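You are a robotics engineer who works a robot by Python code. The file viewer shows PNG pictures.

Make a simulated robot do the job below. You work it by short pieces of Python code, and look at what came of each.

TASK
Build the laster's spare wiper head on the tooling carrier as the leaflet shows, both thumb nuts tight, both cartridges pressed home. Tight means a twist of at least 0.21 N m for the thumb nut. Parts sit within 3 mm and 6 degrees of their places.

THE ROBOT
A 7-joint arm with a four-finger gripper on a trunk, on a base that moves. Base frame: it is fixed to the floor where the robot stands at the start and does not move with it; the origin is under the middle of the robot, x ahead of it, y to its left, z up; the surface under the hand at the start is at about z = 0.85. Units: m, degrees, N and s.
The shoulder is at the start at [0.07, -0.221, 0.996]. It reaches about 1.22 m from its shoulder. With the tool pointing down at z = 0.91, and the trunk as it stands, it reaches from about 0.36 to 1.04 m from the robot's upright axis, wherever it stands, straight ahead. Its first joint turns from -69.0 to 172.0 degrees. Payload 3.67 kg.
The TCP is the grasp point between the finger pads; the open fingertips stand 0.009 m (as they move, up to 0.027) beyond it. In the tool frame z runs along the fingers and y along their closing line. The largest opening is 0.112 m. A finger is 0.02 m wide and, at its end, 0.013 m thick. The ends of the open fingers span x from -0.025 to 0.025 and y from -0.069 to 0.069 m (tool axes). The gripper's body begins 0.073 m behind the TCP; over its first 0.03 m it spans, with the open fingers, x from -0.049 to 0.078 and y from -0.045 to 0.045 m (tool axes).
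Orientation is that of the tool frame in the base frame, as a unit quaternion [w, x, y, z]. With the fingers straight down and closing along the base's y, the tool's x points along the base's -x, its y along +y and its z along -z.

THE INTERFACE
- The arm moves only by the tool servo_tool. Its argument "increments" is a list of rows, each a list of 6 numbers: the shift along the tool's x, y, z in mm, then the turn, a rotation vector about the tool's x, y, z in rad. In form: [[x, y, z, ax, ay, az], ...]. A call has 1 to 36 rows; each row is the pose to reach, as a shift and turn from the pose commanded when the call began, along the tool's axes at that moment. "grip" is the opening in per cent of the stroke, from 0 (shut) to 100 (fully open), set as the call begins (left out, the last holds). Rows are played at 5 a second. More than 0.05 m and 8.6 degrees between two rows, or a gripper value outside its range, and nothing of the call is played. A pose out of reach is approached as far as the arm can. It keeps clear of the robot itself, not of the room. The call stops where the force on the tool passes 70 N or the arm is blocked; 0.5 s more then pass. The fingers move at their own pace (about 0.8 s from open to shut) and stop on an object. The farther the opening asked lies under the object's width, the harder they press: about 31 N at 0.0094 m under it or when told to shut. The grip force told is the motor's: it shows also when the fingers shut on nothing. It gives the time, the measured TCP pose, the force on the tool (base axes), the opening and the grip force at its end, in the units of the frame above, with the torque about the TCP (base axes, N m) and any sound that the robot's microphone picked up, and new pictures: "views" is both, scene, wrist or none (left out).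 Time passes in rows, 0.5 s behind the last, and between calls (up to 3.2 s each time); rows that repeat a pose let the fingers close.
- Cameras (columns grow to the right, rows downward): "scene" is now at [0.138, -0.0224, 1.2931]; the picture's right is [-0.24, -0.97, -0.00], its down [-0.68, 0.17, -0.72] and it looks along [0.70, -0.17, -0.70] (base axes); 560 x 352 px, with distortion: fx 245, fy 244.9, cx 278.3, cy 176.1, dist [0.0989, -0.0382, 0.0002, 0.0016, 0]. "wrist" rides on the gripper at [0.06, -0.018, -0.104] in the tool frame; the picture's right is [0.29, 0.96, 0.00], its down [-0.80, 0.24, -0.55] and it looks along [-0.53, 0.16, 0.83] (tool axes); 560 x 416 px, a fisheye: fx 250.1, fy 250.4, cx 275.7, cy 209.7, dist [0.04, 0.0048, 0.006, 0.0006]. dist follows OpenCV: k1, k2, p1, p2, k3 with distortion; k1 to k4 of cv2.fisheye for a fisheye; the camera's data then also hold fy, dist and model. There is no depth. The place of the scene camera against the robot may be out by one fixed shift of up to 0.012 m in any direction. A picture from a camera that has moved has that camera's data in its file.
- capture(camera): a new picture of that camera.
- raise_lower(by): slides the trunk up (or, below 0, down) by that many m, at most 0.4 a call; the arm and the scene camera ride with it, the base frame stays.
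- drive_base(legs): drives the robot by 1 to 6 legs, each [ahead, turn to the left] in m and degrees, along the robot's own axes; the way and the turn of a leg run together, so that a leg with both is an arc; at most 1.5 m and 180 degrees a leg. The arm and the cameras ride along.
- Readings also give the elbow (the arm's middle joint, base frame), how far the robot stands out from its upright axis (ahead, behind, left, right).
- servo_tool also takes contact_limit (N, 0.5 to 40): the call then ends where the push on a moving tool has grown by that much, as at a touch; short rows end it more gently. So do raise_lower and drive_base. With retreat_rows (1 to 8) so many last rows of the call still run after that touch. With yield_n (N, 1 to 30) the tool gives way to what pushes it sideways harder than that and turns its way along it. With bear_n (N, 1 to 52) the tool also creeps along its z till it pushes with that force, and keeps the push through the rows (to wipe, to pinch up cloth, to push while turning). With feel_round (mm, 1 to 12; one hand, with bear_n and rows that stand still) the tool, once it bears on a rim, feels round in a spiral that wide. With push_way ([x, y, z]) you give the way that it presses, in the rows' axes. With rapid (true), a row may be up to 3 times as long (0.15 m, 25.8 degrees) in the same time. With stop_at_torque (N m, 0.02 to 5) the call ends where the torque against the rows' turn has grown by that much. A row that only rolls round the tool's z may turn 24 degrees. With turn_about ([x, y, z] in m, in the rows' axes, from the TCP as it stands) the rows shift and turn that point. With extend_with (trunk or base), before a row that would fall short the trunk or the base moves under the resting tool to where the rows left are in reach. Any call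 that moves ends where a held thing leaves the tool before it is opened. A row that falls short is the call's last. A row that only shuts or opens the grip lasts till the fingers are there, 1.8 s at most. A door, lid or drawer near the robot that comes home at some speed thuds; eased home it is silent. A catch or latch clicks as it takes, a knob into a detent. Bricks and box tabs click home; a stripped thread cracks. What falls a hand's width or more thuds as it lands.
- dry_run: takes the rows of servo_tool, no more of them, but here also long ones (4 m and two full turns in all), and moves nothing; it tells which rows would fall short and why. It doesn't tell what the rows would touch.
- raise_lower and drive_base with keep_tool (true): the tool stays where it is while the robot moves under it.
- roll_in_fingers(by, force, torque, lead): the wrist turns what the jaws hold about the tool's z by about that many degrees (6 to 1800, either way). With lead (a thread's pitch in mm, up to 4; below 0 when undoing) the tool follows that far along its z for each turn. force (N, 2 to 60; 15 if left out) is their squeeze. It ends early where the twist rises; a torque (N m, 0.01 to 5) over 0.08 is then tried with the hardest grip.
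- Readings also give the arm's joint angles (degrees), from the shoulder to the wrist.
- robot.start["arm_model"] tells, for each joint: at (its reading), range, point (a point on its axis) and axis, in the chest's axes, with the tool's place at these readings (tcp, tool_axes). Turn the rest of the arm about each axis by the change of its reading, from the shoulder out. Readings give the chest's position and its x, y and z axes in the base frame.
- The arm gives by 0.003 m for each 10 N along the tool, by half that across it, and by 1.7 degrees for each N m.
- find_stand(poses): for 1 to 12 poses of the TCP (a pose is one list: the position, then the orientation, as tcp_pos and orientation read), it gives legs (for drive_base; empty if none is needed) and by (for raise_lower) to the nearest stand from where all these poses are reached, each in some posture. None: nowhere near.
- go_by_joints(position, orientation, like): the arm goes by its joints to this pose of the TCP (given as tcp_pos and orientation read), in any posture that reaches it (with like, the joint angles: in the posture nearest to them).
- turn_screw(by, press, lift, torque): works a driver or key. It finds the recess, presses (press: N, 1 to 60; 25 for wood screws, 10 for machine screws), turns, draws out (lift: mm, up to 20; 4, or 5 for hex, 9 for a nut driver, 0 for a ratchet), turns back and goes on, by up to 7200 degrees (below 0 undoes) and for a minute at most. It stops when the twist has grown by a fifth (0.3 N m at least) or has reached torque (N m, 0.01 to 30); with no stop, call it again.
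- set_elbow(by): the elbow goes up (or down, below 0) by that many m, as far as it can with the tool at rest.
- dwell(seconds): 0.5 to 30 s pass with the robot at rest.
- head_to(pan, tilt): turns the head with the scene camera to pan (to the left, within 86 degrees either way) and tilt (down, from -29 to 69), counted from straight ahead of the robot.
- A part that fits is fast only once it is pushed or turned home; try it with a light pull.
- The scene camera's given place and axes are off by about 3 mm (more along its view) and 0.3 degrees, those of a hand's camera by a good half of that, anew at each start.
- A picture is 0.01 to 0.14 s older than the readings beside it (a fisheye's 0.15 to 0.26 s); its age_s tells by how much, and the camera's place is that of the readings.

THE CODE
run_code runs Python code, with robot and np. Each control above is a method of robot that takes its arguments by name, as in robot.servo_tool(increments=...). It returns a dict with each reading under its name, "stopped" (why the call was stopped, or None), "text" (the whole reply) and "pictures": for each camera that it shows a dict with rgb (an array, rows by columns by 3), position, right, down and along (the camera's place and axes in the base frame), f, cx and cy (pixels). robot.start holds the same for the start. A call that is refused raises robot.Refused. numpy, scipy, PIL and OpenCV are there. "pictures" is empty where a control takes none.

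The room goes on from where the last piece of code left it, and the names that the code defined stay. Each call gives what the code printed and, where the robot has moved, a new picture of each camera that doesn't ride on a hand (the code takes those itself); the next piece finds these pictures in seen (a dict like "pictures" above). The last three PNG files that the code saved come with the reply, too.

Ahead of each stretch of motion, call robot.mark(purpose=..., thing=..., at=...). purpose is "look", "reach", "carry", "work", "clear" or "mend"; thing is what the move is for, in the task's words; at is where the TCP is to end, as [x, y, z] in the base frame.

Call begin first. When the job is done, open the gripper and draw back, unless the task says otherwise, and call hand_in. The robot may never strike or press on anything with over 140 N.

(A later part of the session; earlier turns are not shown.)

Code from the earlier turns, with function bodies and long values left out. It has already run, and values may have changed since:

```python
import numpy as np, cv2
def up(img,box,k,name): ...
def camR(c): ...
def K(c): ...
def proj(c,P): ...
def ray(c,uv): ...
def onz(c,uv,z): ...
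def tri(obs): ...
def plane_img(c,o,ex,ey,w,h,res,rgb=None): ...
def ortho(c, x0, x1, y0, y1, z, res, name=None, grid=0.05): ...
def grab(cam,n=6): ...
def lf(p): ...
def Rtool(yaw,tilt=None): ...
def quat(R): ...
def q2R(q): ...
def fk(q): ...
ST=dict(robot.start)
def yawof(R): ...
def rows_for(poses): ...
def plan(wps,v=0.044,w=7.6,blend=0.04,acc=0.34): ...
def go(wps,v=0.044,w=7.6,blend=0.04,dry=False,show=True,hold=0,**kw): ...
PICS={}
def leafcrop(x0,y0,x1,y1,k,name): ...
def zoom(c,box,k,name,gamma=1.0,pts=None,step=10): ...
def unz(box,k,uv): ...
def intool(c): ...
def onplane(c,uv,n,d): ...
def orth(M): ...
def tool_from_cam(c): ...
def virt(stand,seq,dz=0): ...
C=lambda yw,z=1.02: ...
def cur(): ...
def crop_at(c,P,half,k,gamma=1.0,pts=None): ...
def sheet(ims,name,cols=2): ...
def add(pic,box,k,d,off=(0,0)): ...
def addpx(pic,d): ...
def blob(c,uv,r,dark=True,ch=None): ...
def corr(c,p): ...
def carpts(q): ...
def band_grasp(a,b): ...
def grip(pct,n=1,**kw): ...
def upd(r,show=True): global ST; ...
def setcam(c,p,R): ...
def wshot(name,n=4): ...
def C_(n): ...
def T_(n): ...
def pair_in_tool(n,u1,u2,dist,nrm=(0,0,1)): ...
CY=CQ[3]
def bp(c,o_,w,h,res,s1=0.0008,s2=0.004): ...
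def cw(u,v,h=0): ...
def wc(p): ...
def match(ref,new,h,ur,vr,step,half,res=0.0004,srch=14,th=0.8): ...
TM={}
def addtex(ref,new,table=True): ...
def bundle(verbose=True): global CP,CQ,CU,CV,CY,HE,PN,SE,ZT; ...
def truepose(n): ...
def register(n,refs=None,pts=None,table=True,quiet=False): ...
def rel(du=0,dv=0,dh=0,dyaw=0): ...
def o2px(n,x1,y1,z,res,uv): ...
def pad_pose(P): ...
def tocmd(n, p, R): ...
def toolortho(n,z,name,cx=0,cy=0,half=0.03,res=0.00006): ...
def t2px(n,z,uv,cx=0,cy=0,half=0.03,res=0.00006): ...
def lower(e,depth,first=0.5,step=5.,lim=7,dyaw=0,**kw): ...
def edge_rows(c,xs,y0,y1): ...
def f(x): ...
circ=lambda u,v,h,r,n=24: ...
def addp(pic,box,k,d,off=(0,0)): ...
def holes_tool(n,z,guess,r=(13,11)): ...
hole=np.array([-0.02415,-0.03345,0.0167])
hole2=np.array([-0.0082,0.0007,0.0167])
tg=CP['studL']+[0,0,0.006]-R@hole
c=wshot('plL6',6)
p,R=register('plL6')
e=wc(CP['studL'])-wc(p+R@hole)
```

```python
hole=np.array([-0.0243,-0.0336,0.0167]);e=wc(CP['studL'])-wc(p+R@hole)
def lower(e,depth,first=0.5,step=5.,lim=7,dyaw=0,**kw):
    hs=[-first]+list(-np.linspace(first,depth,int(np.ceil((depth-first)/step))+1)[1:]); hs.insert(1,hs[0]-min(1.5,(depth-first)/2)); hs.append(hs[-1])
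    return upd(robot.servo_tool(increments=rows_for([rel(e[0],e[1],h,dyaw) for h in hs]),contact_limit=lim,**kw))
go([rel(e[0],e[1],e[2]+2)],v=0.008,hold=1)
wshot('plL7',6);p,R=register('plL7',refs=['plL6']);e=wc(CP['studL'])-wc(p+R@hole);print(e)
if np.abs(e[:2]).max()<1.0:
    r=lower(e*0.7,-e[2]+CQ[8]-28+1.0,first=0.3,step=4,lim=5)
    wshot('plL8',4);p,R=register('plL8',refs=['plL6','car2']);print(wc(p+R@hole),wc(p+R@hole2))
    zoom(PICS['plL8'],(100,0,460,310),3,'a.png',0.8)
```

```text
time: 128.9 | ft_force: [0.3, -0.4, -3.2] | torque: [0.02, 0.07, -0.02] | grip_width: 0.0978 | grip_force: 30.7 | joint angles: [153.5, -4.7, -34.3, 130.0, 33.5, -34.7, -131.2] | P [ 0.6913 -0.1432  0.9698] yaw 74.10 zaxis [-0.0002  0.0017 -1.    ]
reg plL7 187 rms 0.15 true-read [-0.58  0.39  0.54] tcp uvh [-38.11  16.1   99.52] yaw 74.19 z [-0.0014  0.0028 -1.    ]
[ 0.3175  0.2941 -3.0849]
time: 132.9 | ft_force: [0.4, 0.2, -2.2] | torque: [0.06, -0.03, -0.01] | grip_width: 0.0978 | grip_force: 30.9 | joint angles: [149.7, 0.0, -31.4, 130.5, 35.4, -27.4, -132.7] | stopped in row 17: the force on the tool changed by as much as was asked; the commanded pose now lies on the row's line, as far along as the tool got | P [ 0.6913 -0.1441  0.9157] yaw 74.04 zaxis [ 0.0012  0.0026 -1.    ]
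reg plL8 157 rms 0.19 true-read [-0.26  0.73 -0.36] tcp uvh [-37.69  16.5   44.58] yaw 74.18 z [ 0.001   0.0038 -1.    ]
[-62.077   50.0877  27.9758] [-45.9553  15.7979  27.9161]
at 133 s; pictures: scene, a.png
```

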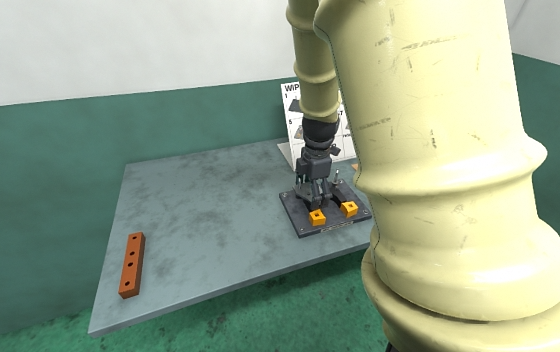

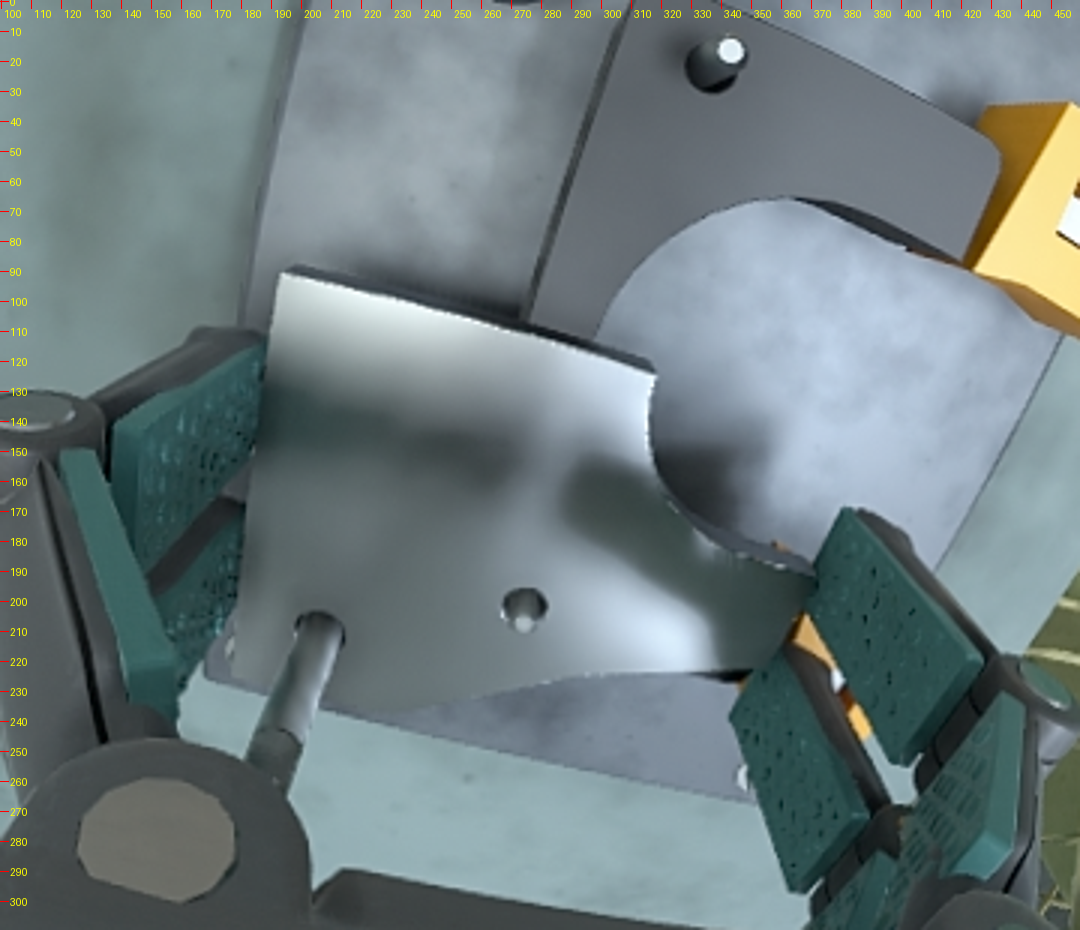

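```python
p,R=cur();Rg=Rtool(CY+90);gc=cw(374.3,-58.5,-1.5);g=gc+[0,0,0.0065];hv=g+[0,0,0.04]
wp=[(p+[0,0,0.075],None),(hv+[0.01,0.03,0.07],Rg),(hv,None)]
tx=robot.dry_run(increments=rows_for(plan(wp,0.04,7.6,0.02)+[(g,Rg)]))['text'];print(tx)
robot.mark(purpose='clear',thing='left wiper plate',at=list(p+[0,0,0.075]))
grip(98)
if 'every row' in tx:
    robot.mark(purpose='reach',thing='right wiper plate',at=list(g))
    go(wp,v=0.04,blend=0.02,hold=1)
    c=wshot('plR1',6);toolortho('plR1',0.0465,'a.png',half=0.075,res=0.000125,cy=-0.02);zoom(c,(0,0,460,310),3,'b.png',0.8)
```

```text
every row is in reach
time: 133.7 | ft_force: [0.2, -0.2, 0.8] | mean force: [-0.07, 0.07, -0.41] | torque: [0.01, -0.02, 0.0] | grip_width: 0.1096 | grip_force: 0.1 | joint angles: [149.7, -0.1, -31.4, 130.5, 35.3, -27.5, -132.6] | P [ 0.692  -0.1428  0.9158] yaw 74.13 zaxis [ 0.0015  0.0036 -1.    ]
time: 137.5 | ft_force: [-0.3, -0.2, -0.6] | torque: [0.01, 0.02, 0.02] | grip_width: 0.1096 | grip_force: 0.1 | joint angles: [157.3, 30.4, -65.0, 109.4, 15.0, -35.2, -153.4] | P [ 0.5055 -0.5204  0.9148] yaw 74.15 zaxis [-0.0033  0.0003 -1.    ]
at 137 s; pictures: scene, a.png, b.png
```

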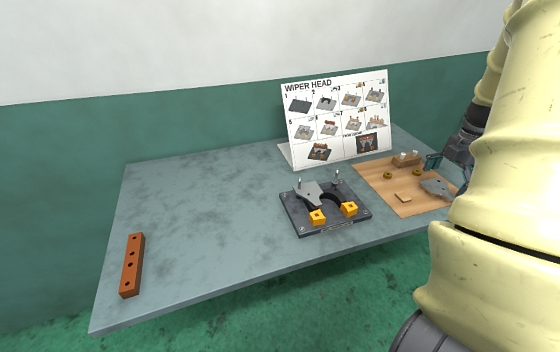

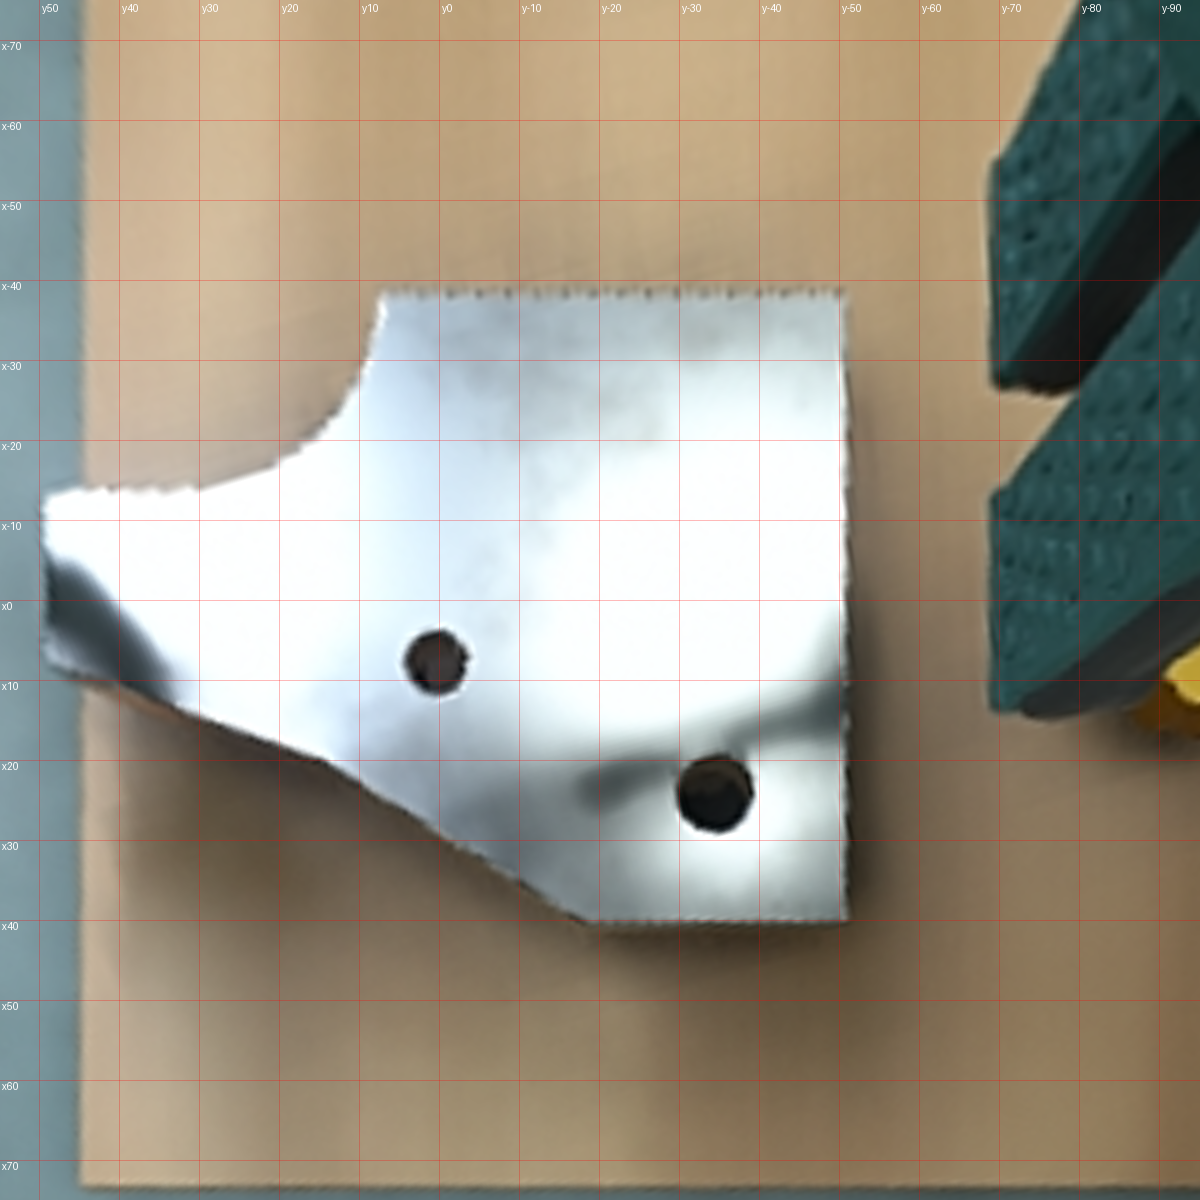

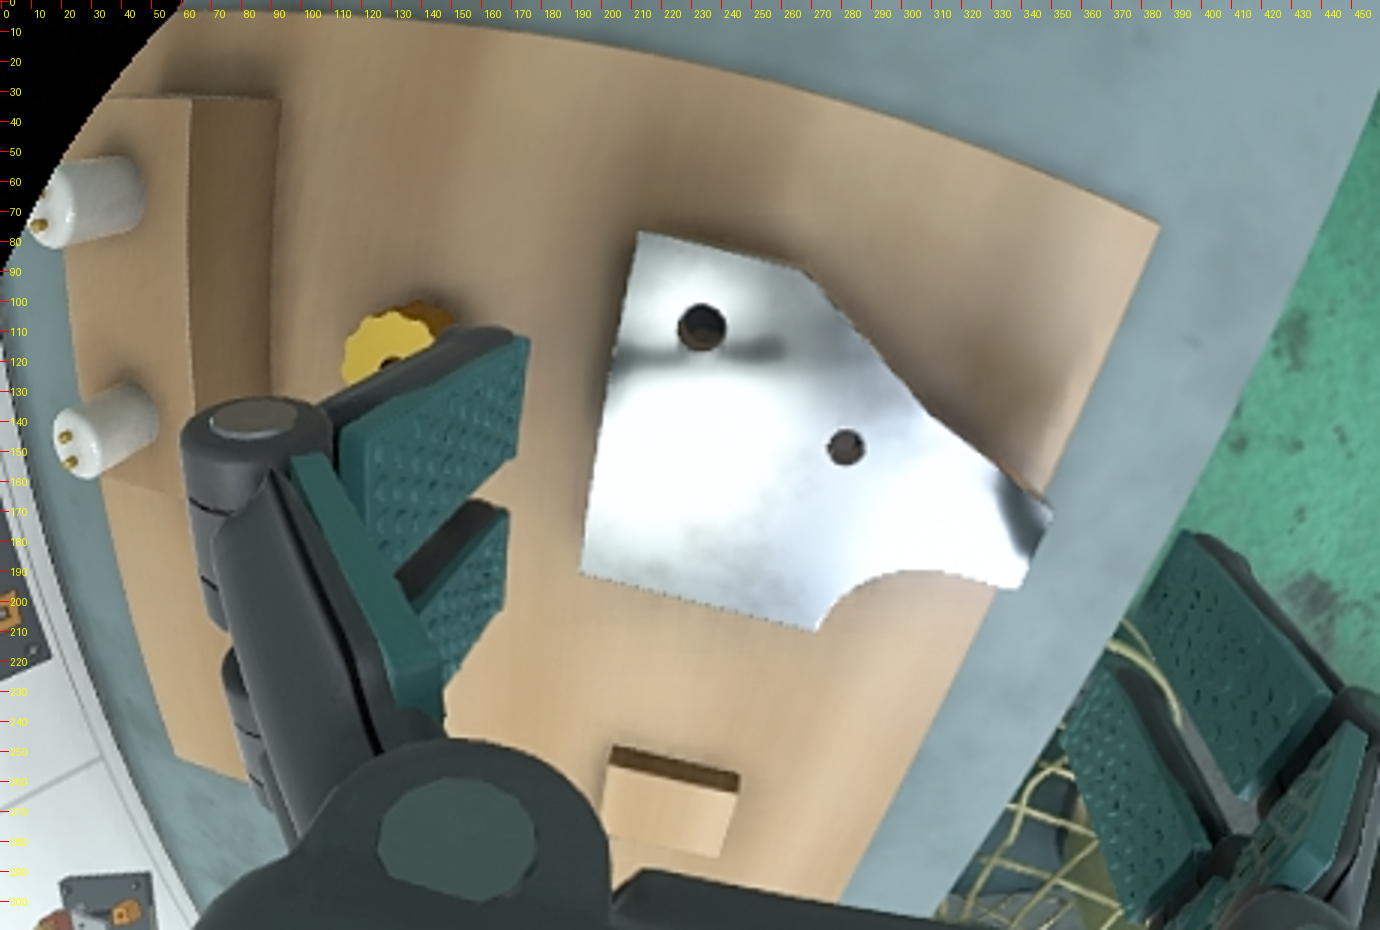

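```python
p,R=cur()
r=go([(p+R@[-0.0017,-0.0006,0.015],R),(p+R@[-0.0017,-0.0006,0.037],R)],v=0.005,blend=0.005,contact_limit=6,hold=1)
def plate_tool(n,guess,z=0.007):
    cts=holes_tool(n,z,guess,(15,12));return pair_in_tool(n,cts[0],cts[1],0.03768)
c=wshot('plR2',4);a,b=plate_tool('plR2',[(26.3,-33.4),(10.2,0.7)]);print(a,b)
if not r['stopped'] and np.abs(a*1000-[26.3,-33.4,7]).max()<2.2: grip(0)
c=wshot('plR3',4);toolortho('plR3',0.007,'a.png',half=0.06,res=0.0001)
```

```text
time: 140.0 | ft_force: [0.1, -0.1, 0.1] | torque: [0.02, -0.03, 0.01] | grip_width: 0.1096 | grip_force: 0.1 | joint angles: [156.1, 33.4, -63.3, 109.5, 14.6, -31.8, -152.9] | P [ 0.507  -0.5194  0.8786] yaw 74.10 zaxis [-0.0033  0.0002 -1.    ]
[ 0.0307 -0.0333  0.0017] [0.0132 0.0001 0.0017]
at 140 s; pictures: scene, a.png
```

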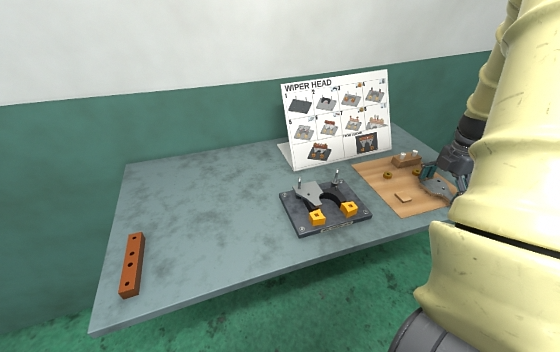

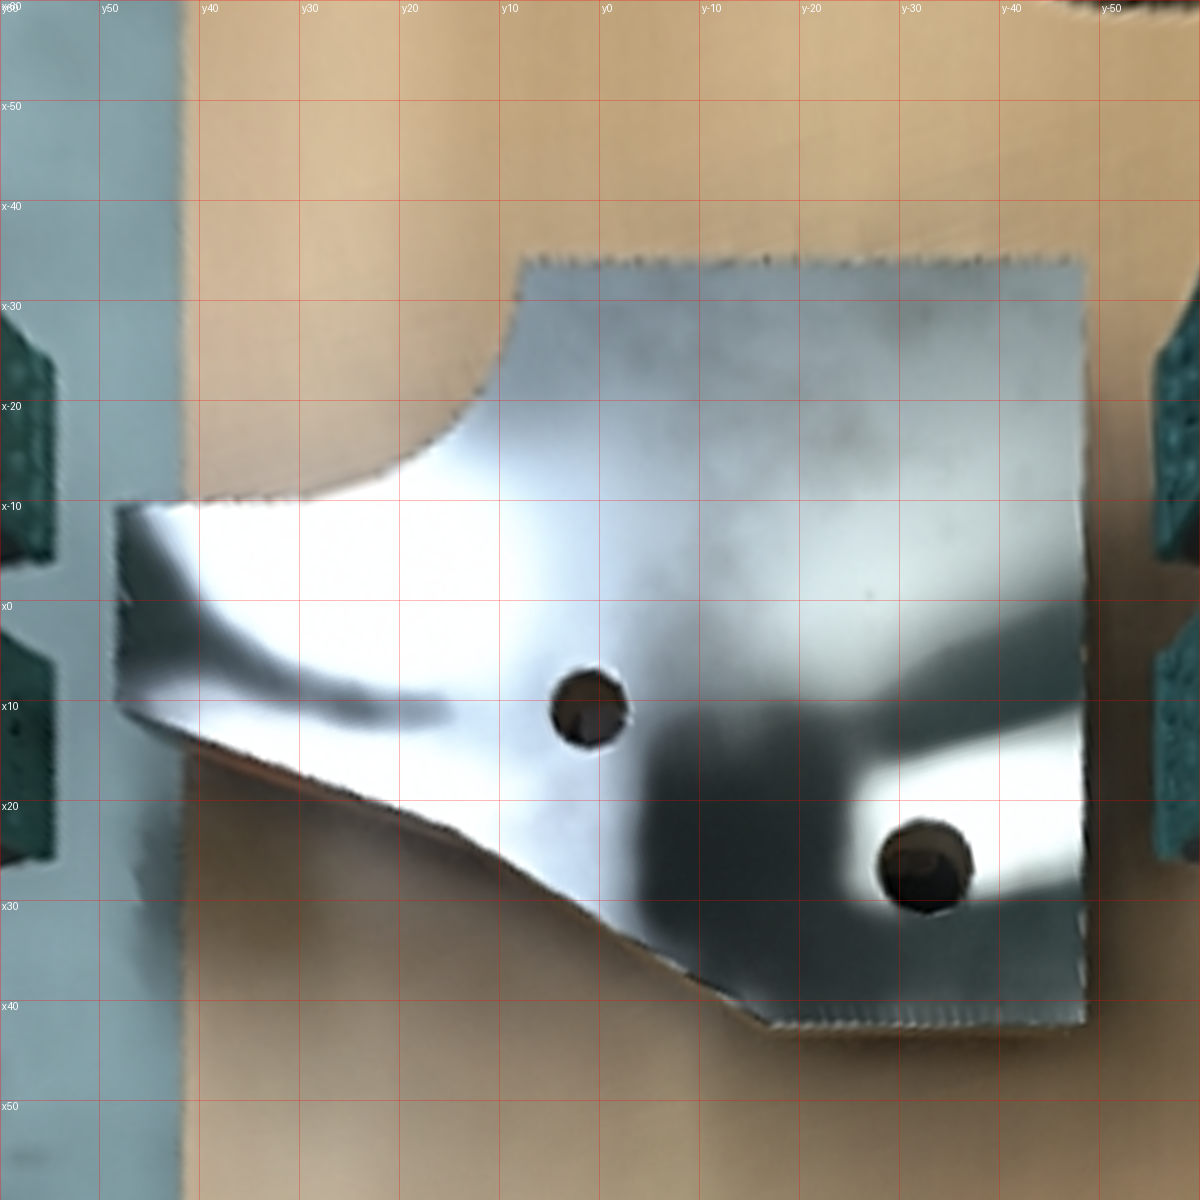

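```python
upd(robot.servo_tool(increments=[[0,0,1.2,0,0,0]]))
grip(0)
c=wshot('plR4',4);toolortho('plR4',0.0075,'a.png',half=0.06,res=0.0001)
assert 0.095<ST['grip_width']<0.1
hole=np.array([0.0262,-0.0335,0.0155])
R=Rtool(CY+90);tg=CP['studR']+[0,0,0.006]-R@hole;p,_=cur()
robot.mark(purpose='carry',thing='right wiper plate',at=[tg[0],tg[1],0.915])
go([([p[0],p[1]+0.005,0.99],R),([tg[0],tg[1],0.995],R),(tg,R)],v=0.028,w=5,blend=0.035,hold=1)
c=wshot('plR5',6);p,R=register('plR5');e=wc(CP['studR'])-wc(p+R@hole);print(e)
zoom(c,(100,0,460,310),3,'c.png',0.8,pts=proj(C_('plR5'),list(CP.values())));toolortho('plR5',0.0075,'b.png',half=0.06,res=0.0001)
```

```text
time: 140.6 | ft_force: [-0.2, -0.6, 0.0] | torque: [0.02, -0.05, 0.02] | grip_width: 0.1096 | grip_force: 0.0 | joint angles: [156.0, 33.5, -63.2, 109.5, 14.6, -31.7, -152.9] | P [ 0.5072 -0.5182  0.8777] yaw 74.15 zaxis [-0.0038  0.0005 -1.    ]
time: 142.6 | ft_force: [-0.6, -0.3, 0.3] | mean force: [-0.17, -0.22, 0.3] | torque: [-0.03, 0.06, 0.02] | grip_width: 0.0979 | grip_force: 30.7 | joint angles: [156.2, 33.5, -63.2, 109.6, 14.4, -31.7, -152.8] | P [ 0.5073 -0.5178  0.8779] yaw 74.16 zaxis [-0.0033  0.001  -1.    ]
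time: 147.0 | ft_force: [-0.7, 0.2, -3.4] | torque: [0.01, 0.03, 0.02] | grip_width: 0.0979 | grip_force: 30.8 | joint angles: [153.7, 0.9, -40.9, 127.7, 29.2, -34.6, -135.4] | P [ 0.6691 -0.2158  0.9727] yaw 74.15 zaxis [-0.0001 -0.0026 -1.    ]
reg plR5 131 rms 0.17 true-read [-0.31  0.97  0.37] tcp uvh [ 37.19  14.64 102.26] yaw 74.20 z [-0.0002 -0.0017 -1.    ]
[-1.2255  1.7697 -7.09  ]
at 147 s; pictures: scene, a.png, c.png, b.png
```

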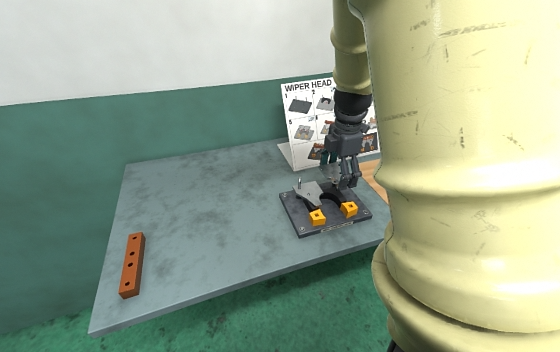

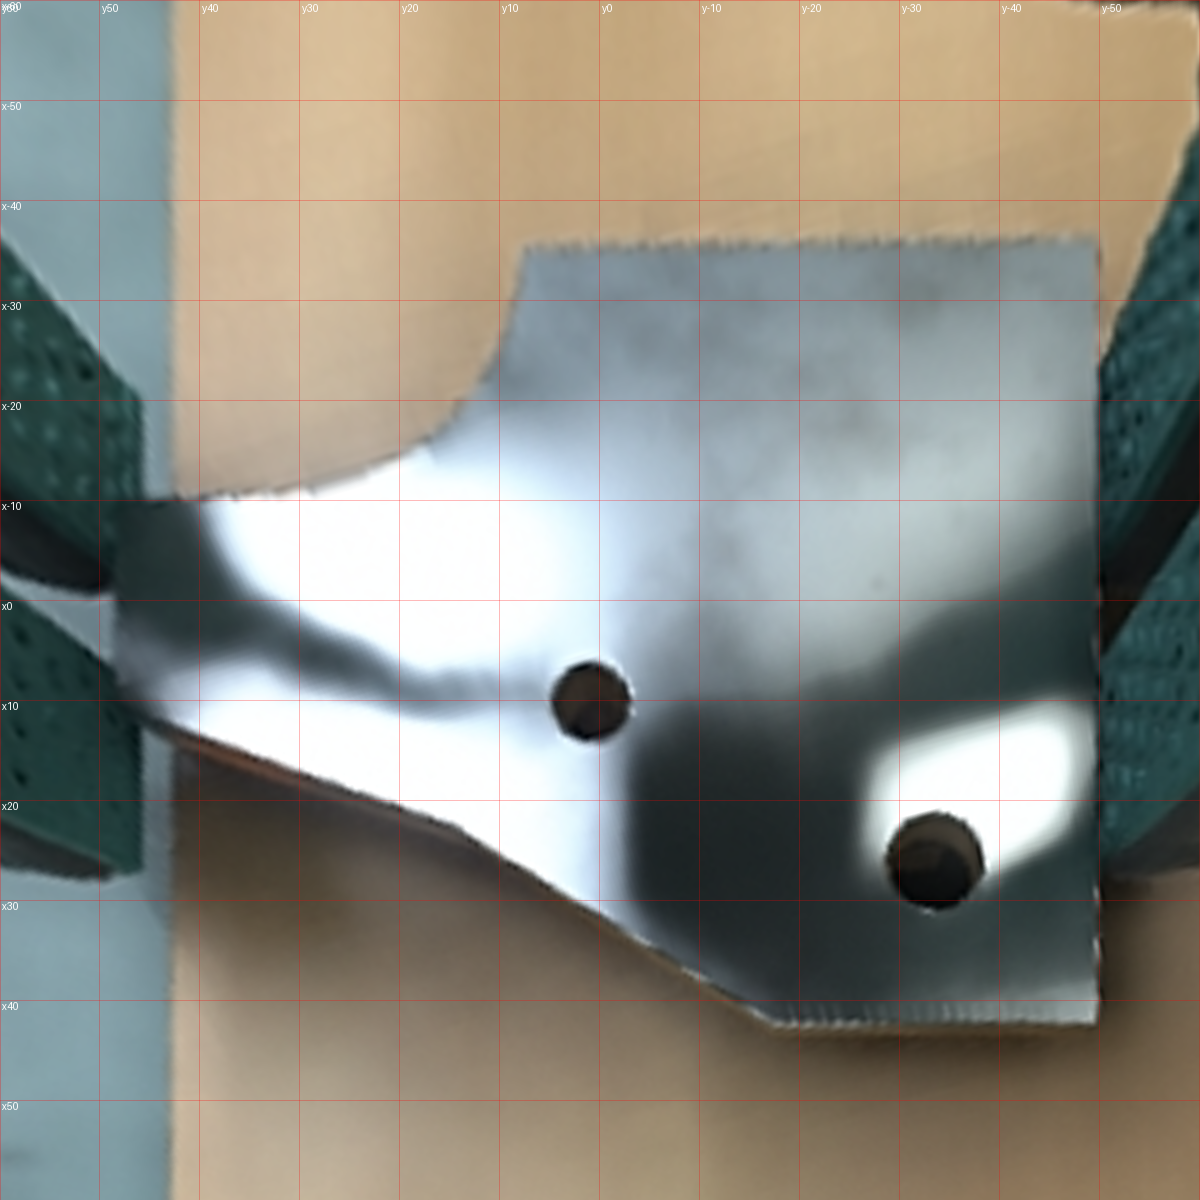

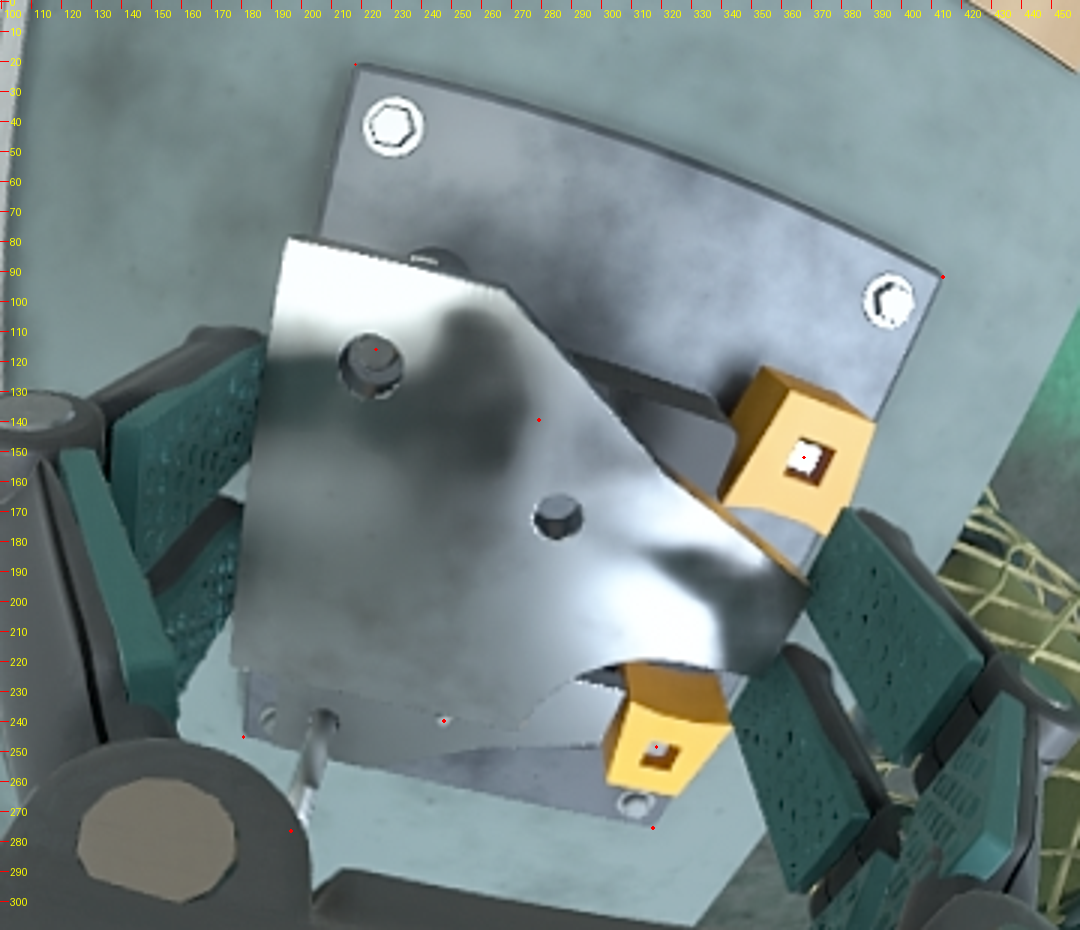

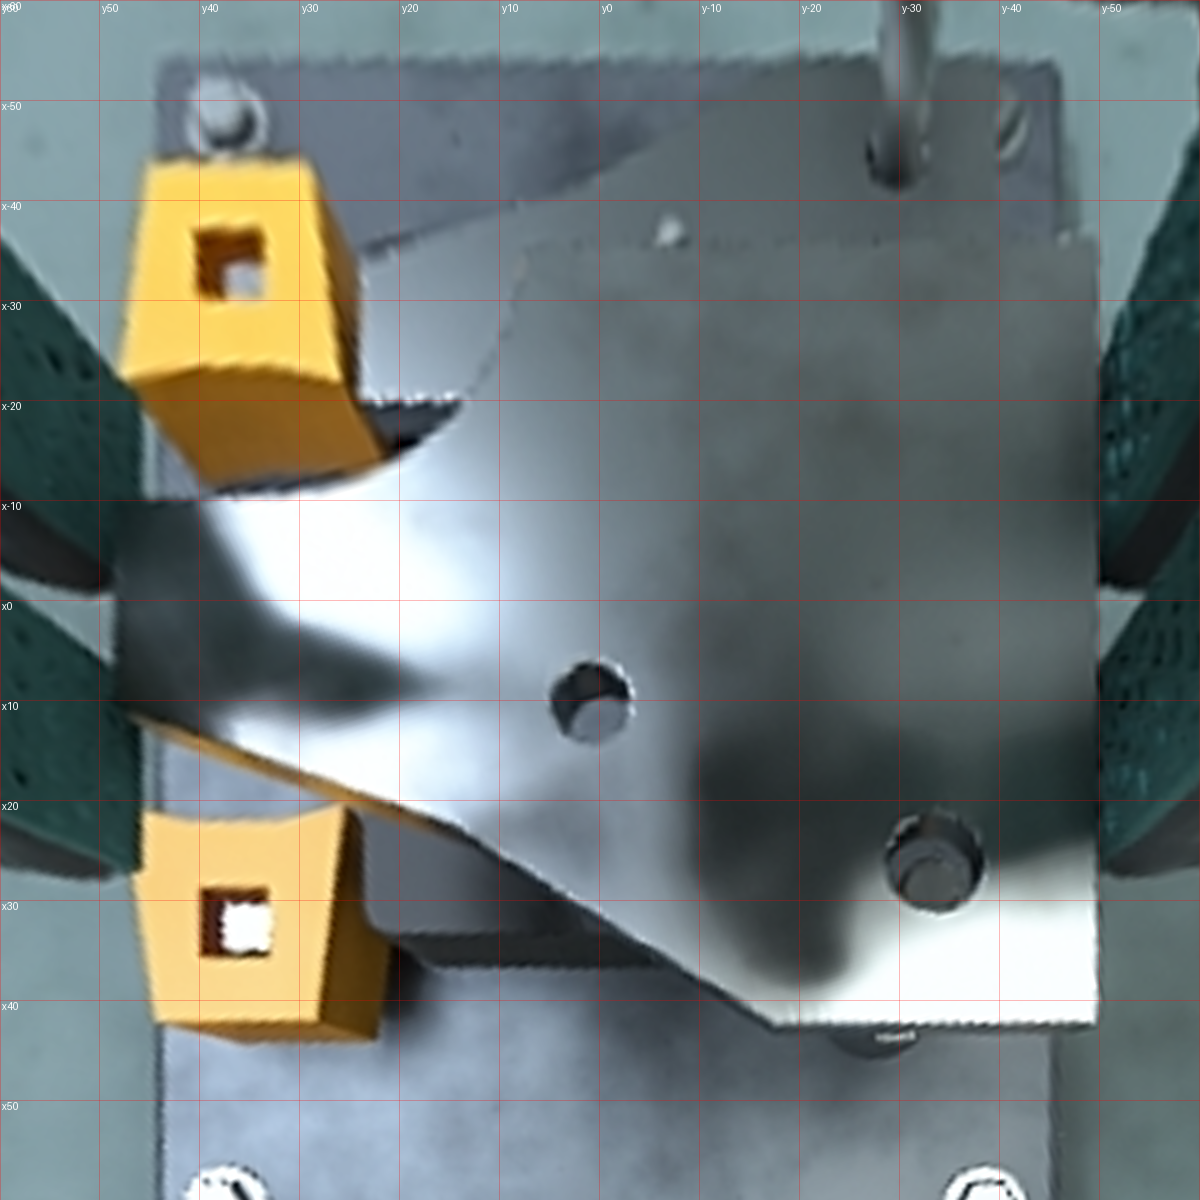

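```python
hole2=np.array([0.0102,0.00085,0.0155])
go([rel(e[0],e[1],e[2]+2)],v=0.008,hold=1)
wshot('plR6',6);p,R=register('plR6',refs=['plR5','spA4']);e=wc(CP['studR'])-wc(p+R@hole);print(e)
if np.abs(e[:2]).max()<1.0:
    r=lower(e*0.7,-e[2]+CQ[8]-28+1.0,first=0.3,step=4,lim=5)
    wshot('plR7',4);p,R=register('plR7',refs=['plR5','spA4']);print(wc(p+R@hole),wc(p+R@hole2))
    zoom(PICS['plR7'],(100,0,460,310),3,'a.png',0.8)
```

```text
time: 147.8 | ft_force: [-0.2, -0.1, -2.4] | torque: [-0.01, 0.04, 0.0] | grip_width: 0.0979 | grip_force: 31.2 | joint angles: [153.3, 1.2, -40.3, 127.7, 29.4, -34.0, -135.2] | P [ 0.6718 -0.2141  0.9684] yaw 74.12 zaxis [ 0.0006 -0.0035 -1.    ]
reg plR6 248 rms 0.82 true-read [-2.27  1.31  1.39] tcp uvh [35.   14.84 98.97] yaw 74.29 z [ 0.0034 -0.0063 -1.    ]
[ 0.9575  1.4488 -4.0521]
at 148 s; pictures: scene
```

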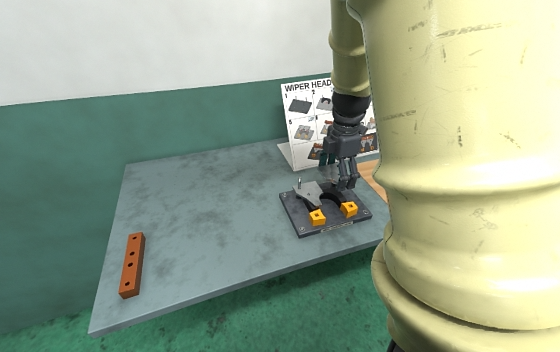

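```python
_reg=register
def register(n,refs=None,**kw):
    for k in [k for k in TM if k[1]==n]: del TM[k]
    return _reg(n,refs,**kw)
p,R=register('plR6');e=wc(CP['studR'])-wc(p+R@hole);print(e)
if np.abs(e[:2]).max()<1.0:
    r=lower(e*0.7,-e[2]+CQ[8]-28+1.0,first=0.3,step=4,lim=5)
    wshot('plR7',4);p,R=register('plR7');print(wc(p+R@hole),wc(p+R@hole2))
    zoom(PICS['plR7'],(100,0,460,310),3,'a.png',0.8)
```

```text
reg plR6 121 rms 0.17 true-read [-0.84  0.64 -0.42] tcp uvh [35.27 16.4  97.16] yaw 74.17 z [-0.0001 -0.0022 -1.    ]
[ 0.6692  0.0153 -2.0079]
time: 151.6 | ft_force: [-1.1, 0.4, -3.0] | torque: [-0.01, 0.02, 0.02] | grip_width: 0.0979 | grip_force: 30.9 | joint angles: [150.1, 5.3, -37.8, 128.2, 30.8, -27.9, -136.2] | stopped in row 16: the force on the tool changed by as much as was asked; the commanded pose now lies on the row's line, as far along as the tool got | P [ 0.6715 -0.2134  0.9192] yaw 74.07 zaxis [-0.0012 -0.0034 -1.    ]
reg plR7 69 rms 0.29 true-read [ 0.14 -0.73 -0.38] tcp uvh [35.71 17.18 47.99] yaw 74.07 z [-0.0004 -0.0028 -1.    ]
[61.999  50.6532 32.5815] [45.9555 16.3236 32.5215]
at 152 s; pictures: scene, a.png
```

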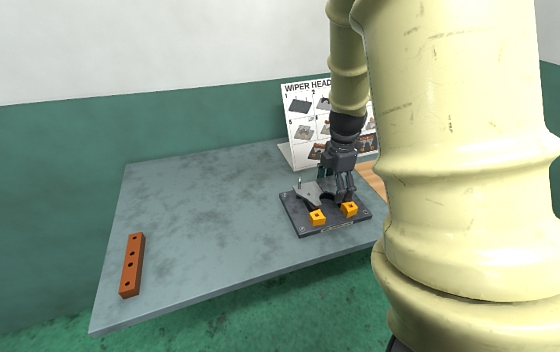

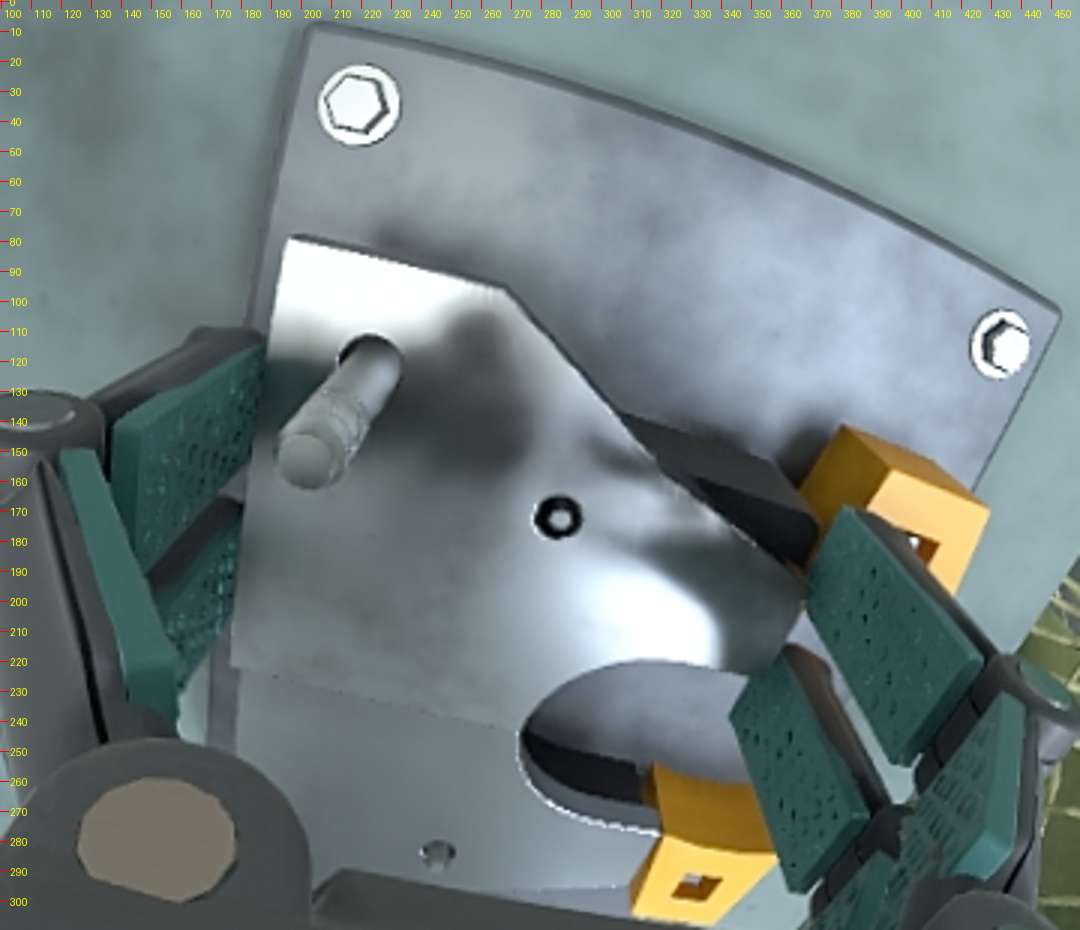

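```python
r=lower([0.2,-0.4],5.5,first=0.5,step=1.5,lim=8)
wshot('plR8',4);p,R=register('plR8');print(wc(p+R@hole),wc(p+R@hole2))
zoom(PICS['plR8'],(100,0,460,310),3,'a.png',0.8);toolortho('plR8',0.0075,'b.png',half=0.08,res=0.000133,cx=-0.025)
```

```text
time: 153.2 | ft_force: [1.1, 1.0, -1.3] | torque: [0.06, 0.11, -0.01] | grip_width: 0.0979 | grip_force: 30.5 | joint angles: [149.8, 5.8, -37.6, 128.3, 30.8, -27.4, -136.3] | P [ 0.6711 -0.2137  0.9141] yaw 74.10 zaxis [-0.0017 -0.0014 -1.    ]
reg plR8 70 rms 0.27 true-read [-0.12  0.14  0.35] tcp uvh [35.38 16.4  43.67] yaw 74.13 z [ 0.     -0.0019 -1.    ]
[61.613  49.9017 28.2365] [45.6048 15.5555 28.1874]
at 153 s; pictures: scene, a.png, b.png
```

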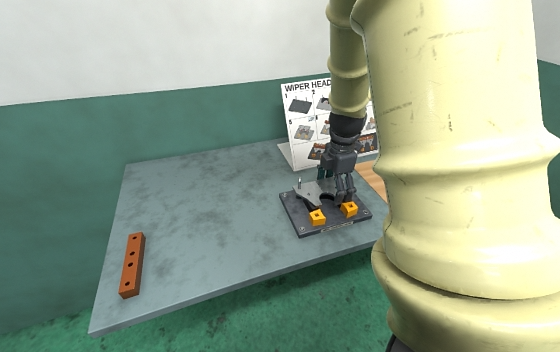

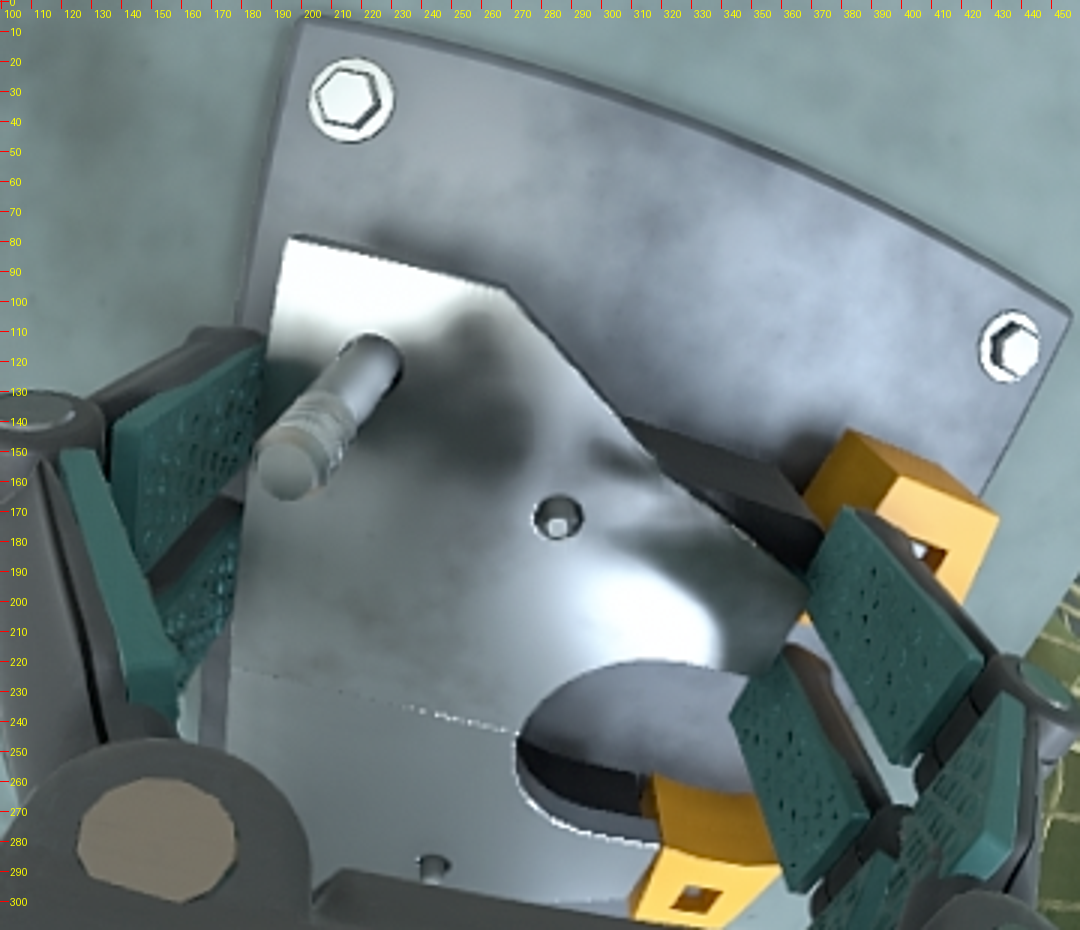

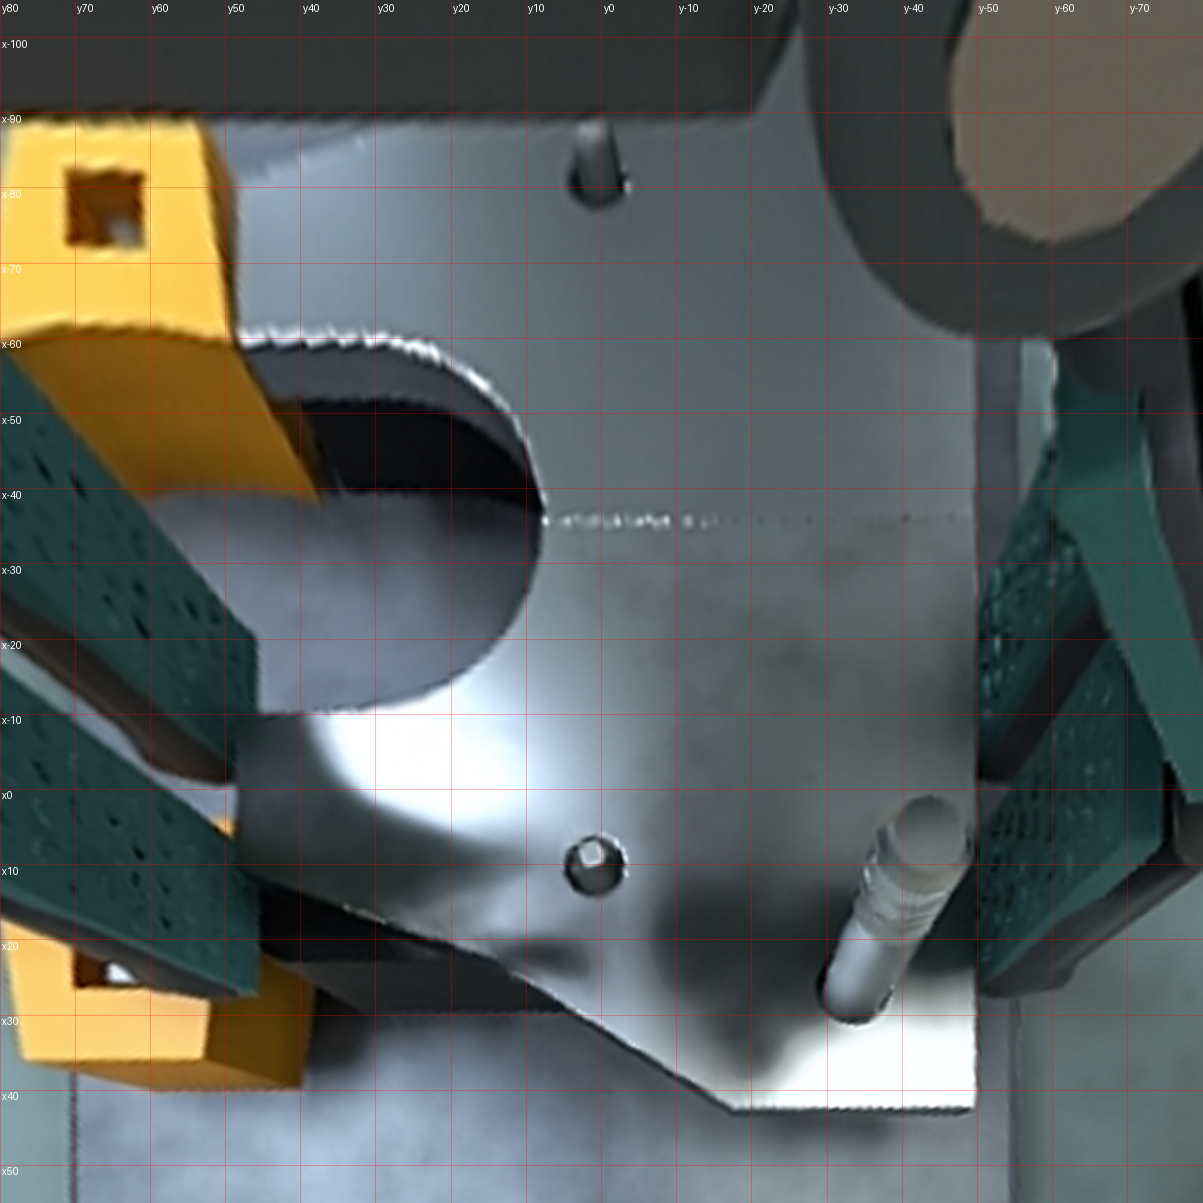

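```python
p,R=cur();Rg=Rtool(-16.5);g=np.array([0.786,0.333,0.883]);hv=g+[0,0,0.05]
wp=[(p+[0,0,0.085],None),(hv+[0,-0.03,0.06],Rg),(hv,None)]
tx=robot.dry_run(increments=rows_for(plan(wp,0.04,7.6,0.02)+[(g,Rg),(g+[0,0,.12],Rg)]))['text'];print(tx)
robot.mark(purpose='clear',thing='right wiper plate',at=list(p+[0,0,0.085]))
grip(98)
if 'every row' in tx:
    robot.mark(purpose='reach',thing='heater bar',at=list(g))
    go(wp,v=0.04,blend=0.02,hold=1)
    c=wshot('bar1',6);toolortho('bar1',0.052,'a.png',half=0.09,res=0.00015);zoom(c,(100,0,460,310),3,'b.png',0.8)
```

```text
every row is in reach
time: 154.4 | ft_force: [0.2, -0.3, -0.5] | mean force: [0.03, 0.03, -0.39] | torque: [-0.02, -0.01, -0.01] | grip_width: 0.1097 | grip_force: 0.0 | joint angles: [149.7, 5.9, -37.5, 128.2, 30.8, -27.3, -136.2] | P [ 0.6724 -0.2131  0.9135] yaw 74.05 zaxis [-0.002  -0.0014 -1.    ]
time: 159.2 | ft_force: [0.4, -0.5, 0.1] | torque: [0.0, -0.01, 0.0] | grip_width: 0.1104 | grip_force: 0.0 | joint angles: [150.7, -13.3, 21.6, 115.7, 0.4, -32.3, 42.6] | P [0.7856 0.3331 0.9315] yaw -16.23 zaxis [ 0.0022 -0.0019 -1.    ]
at 159 s; pictures: scene, a.png, b.png
```

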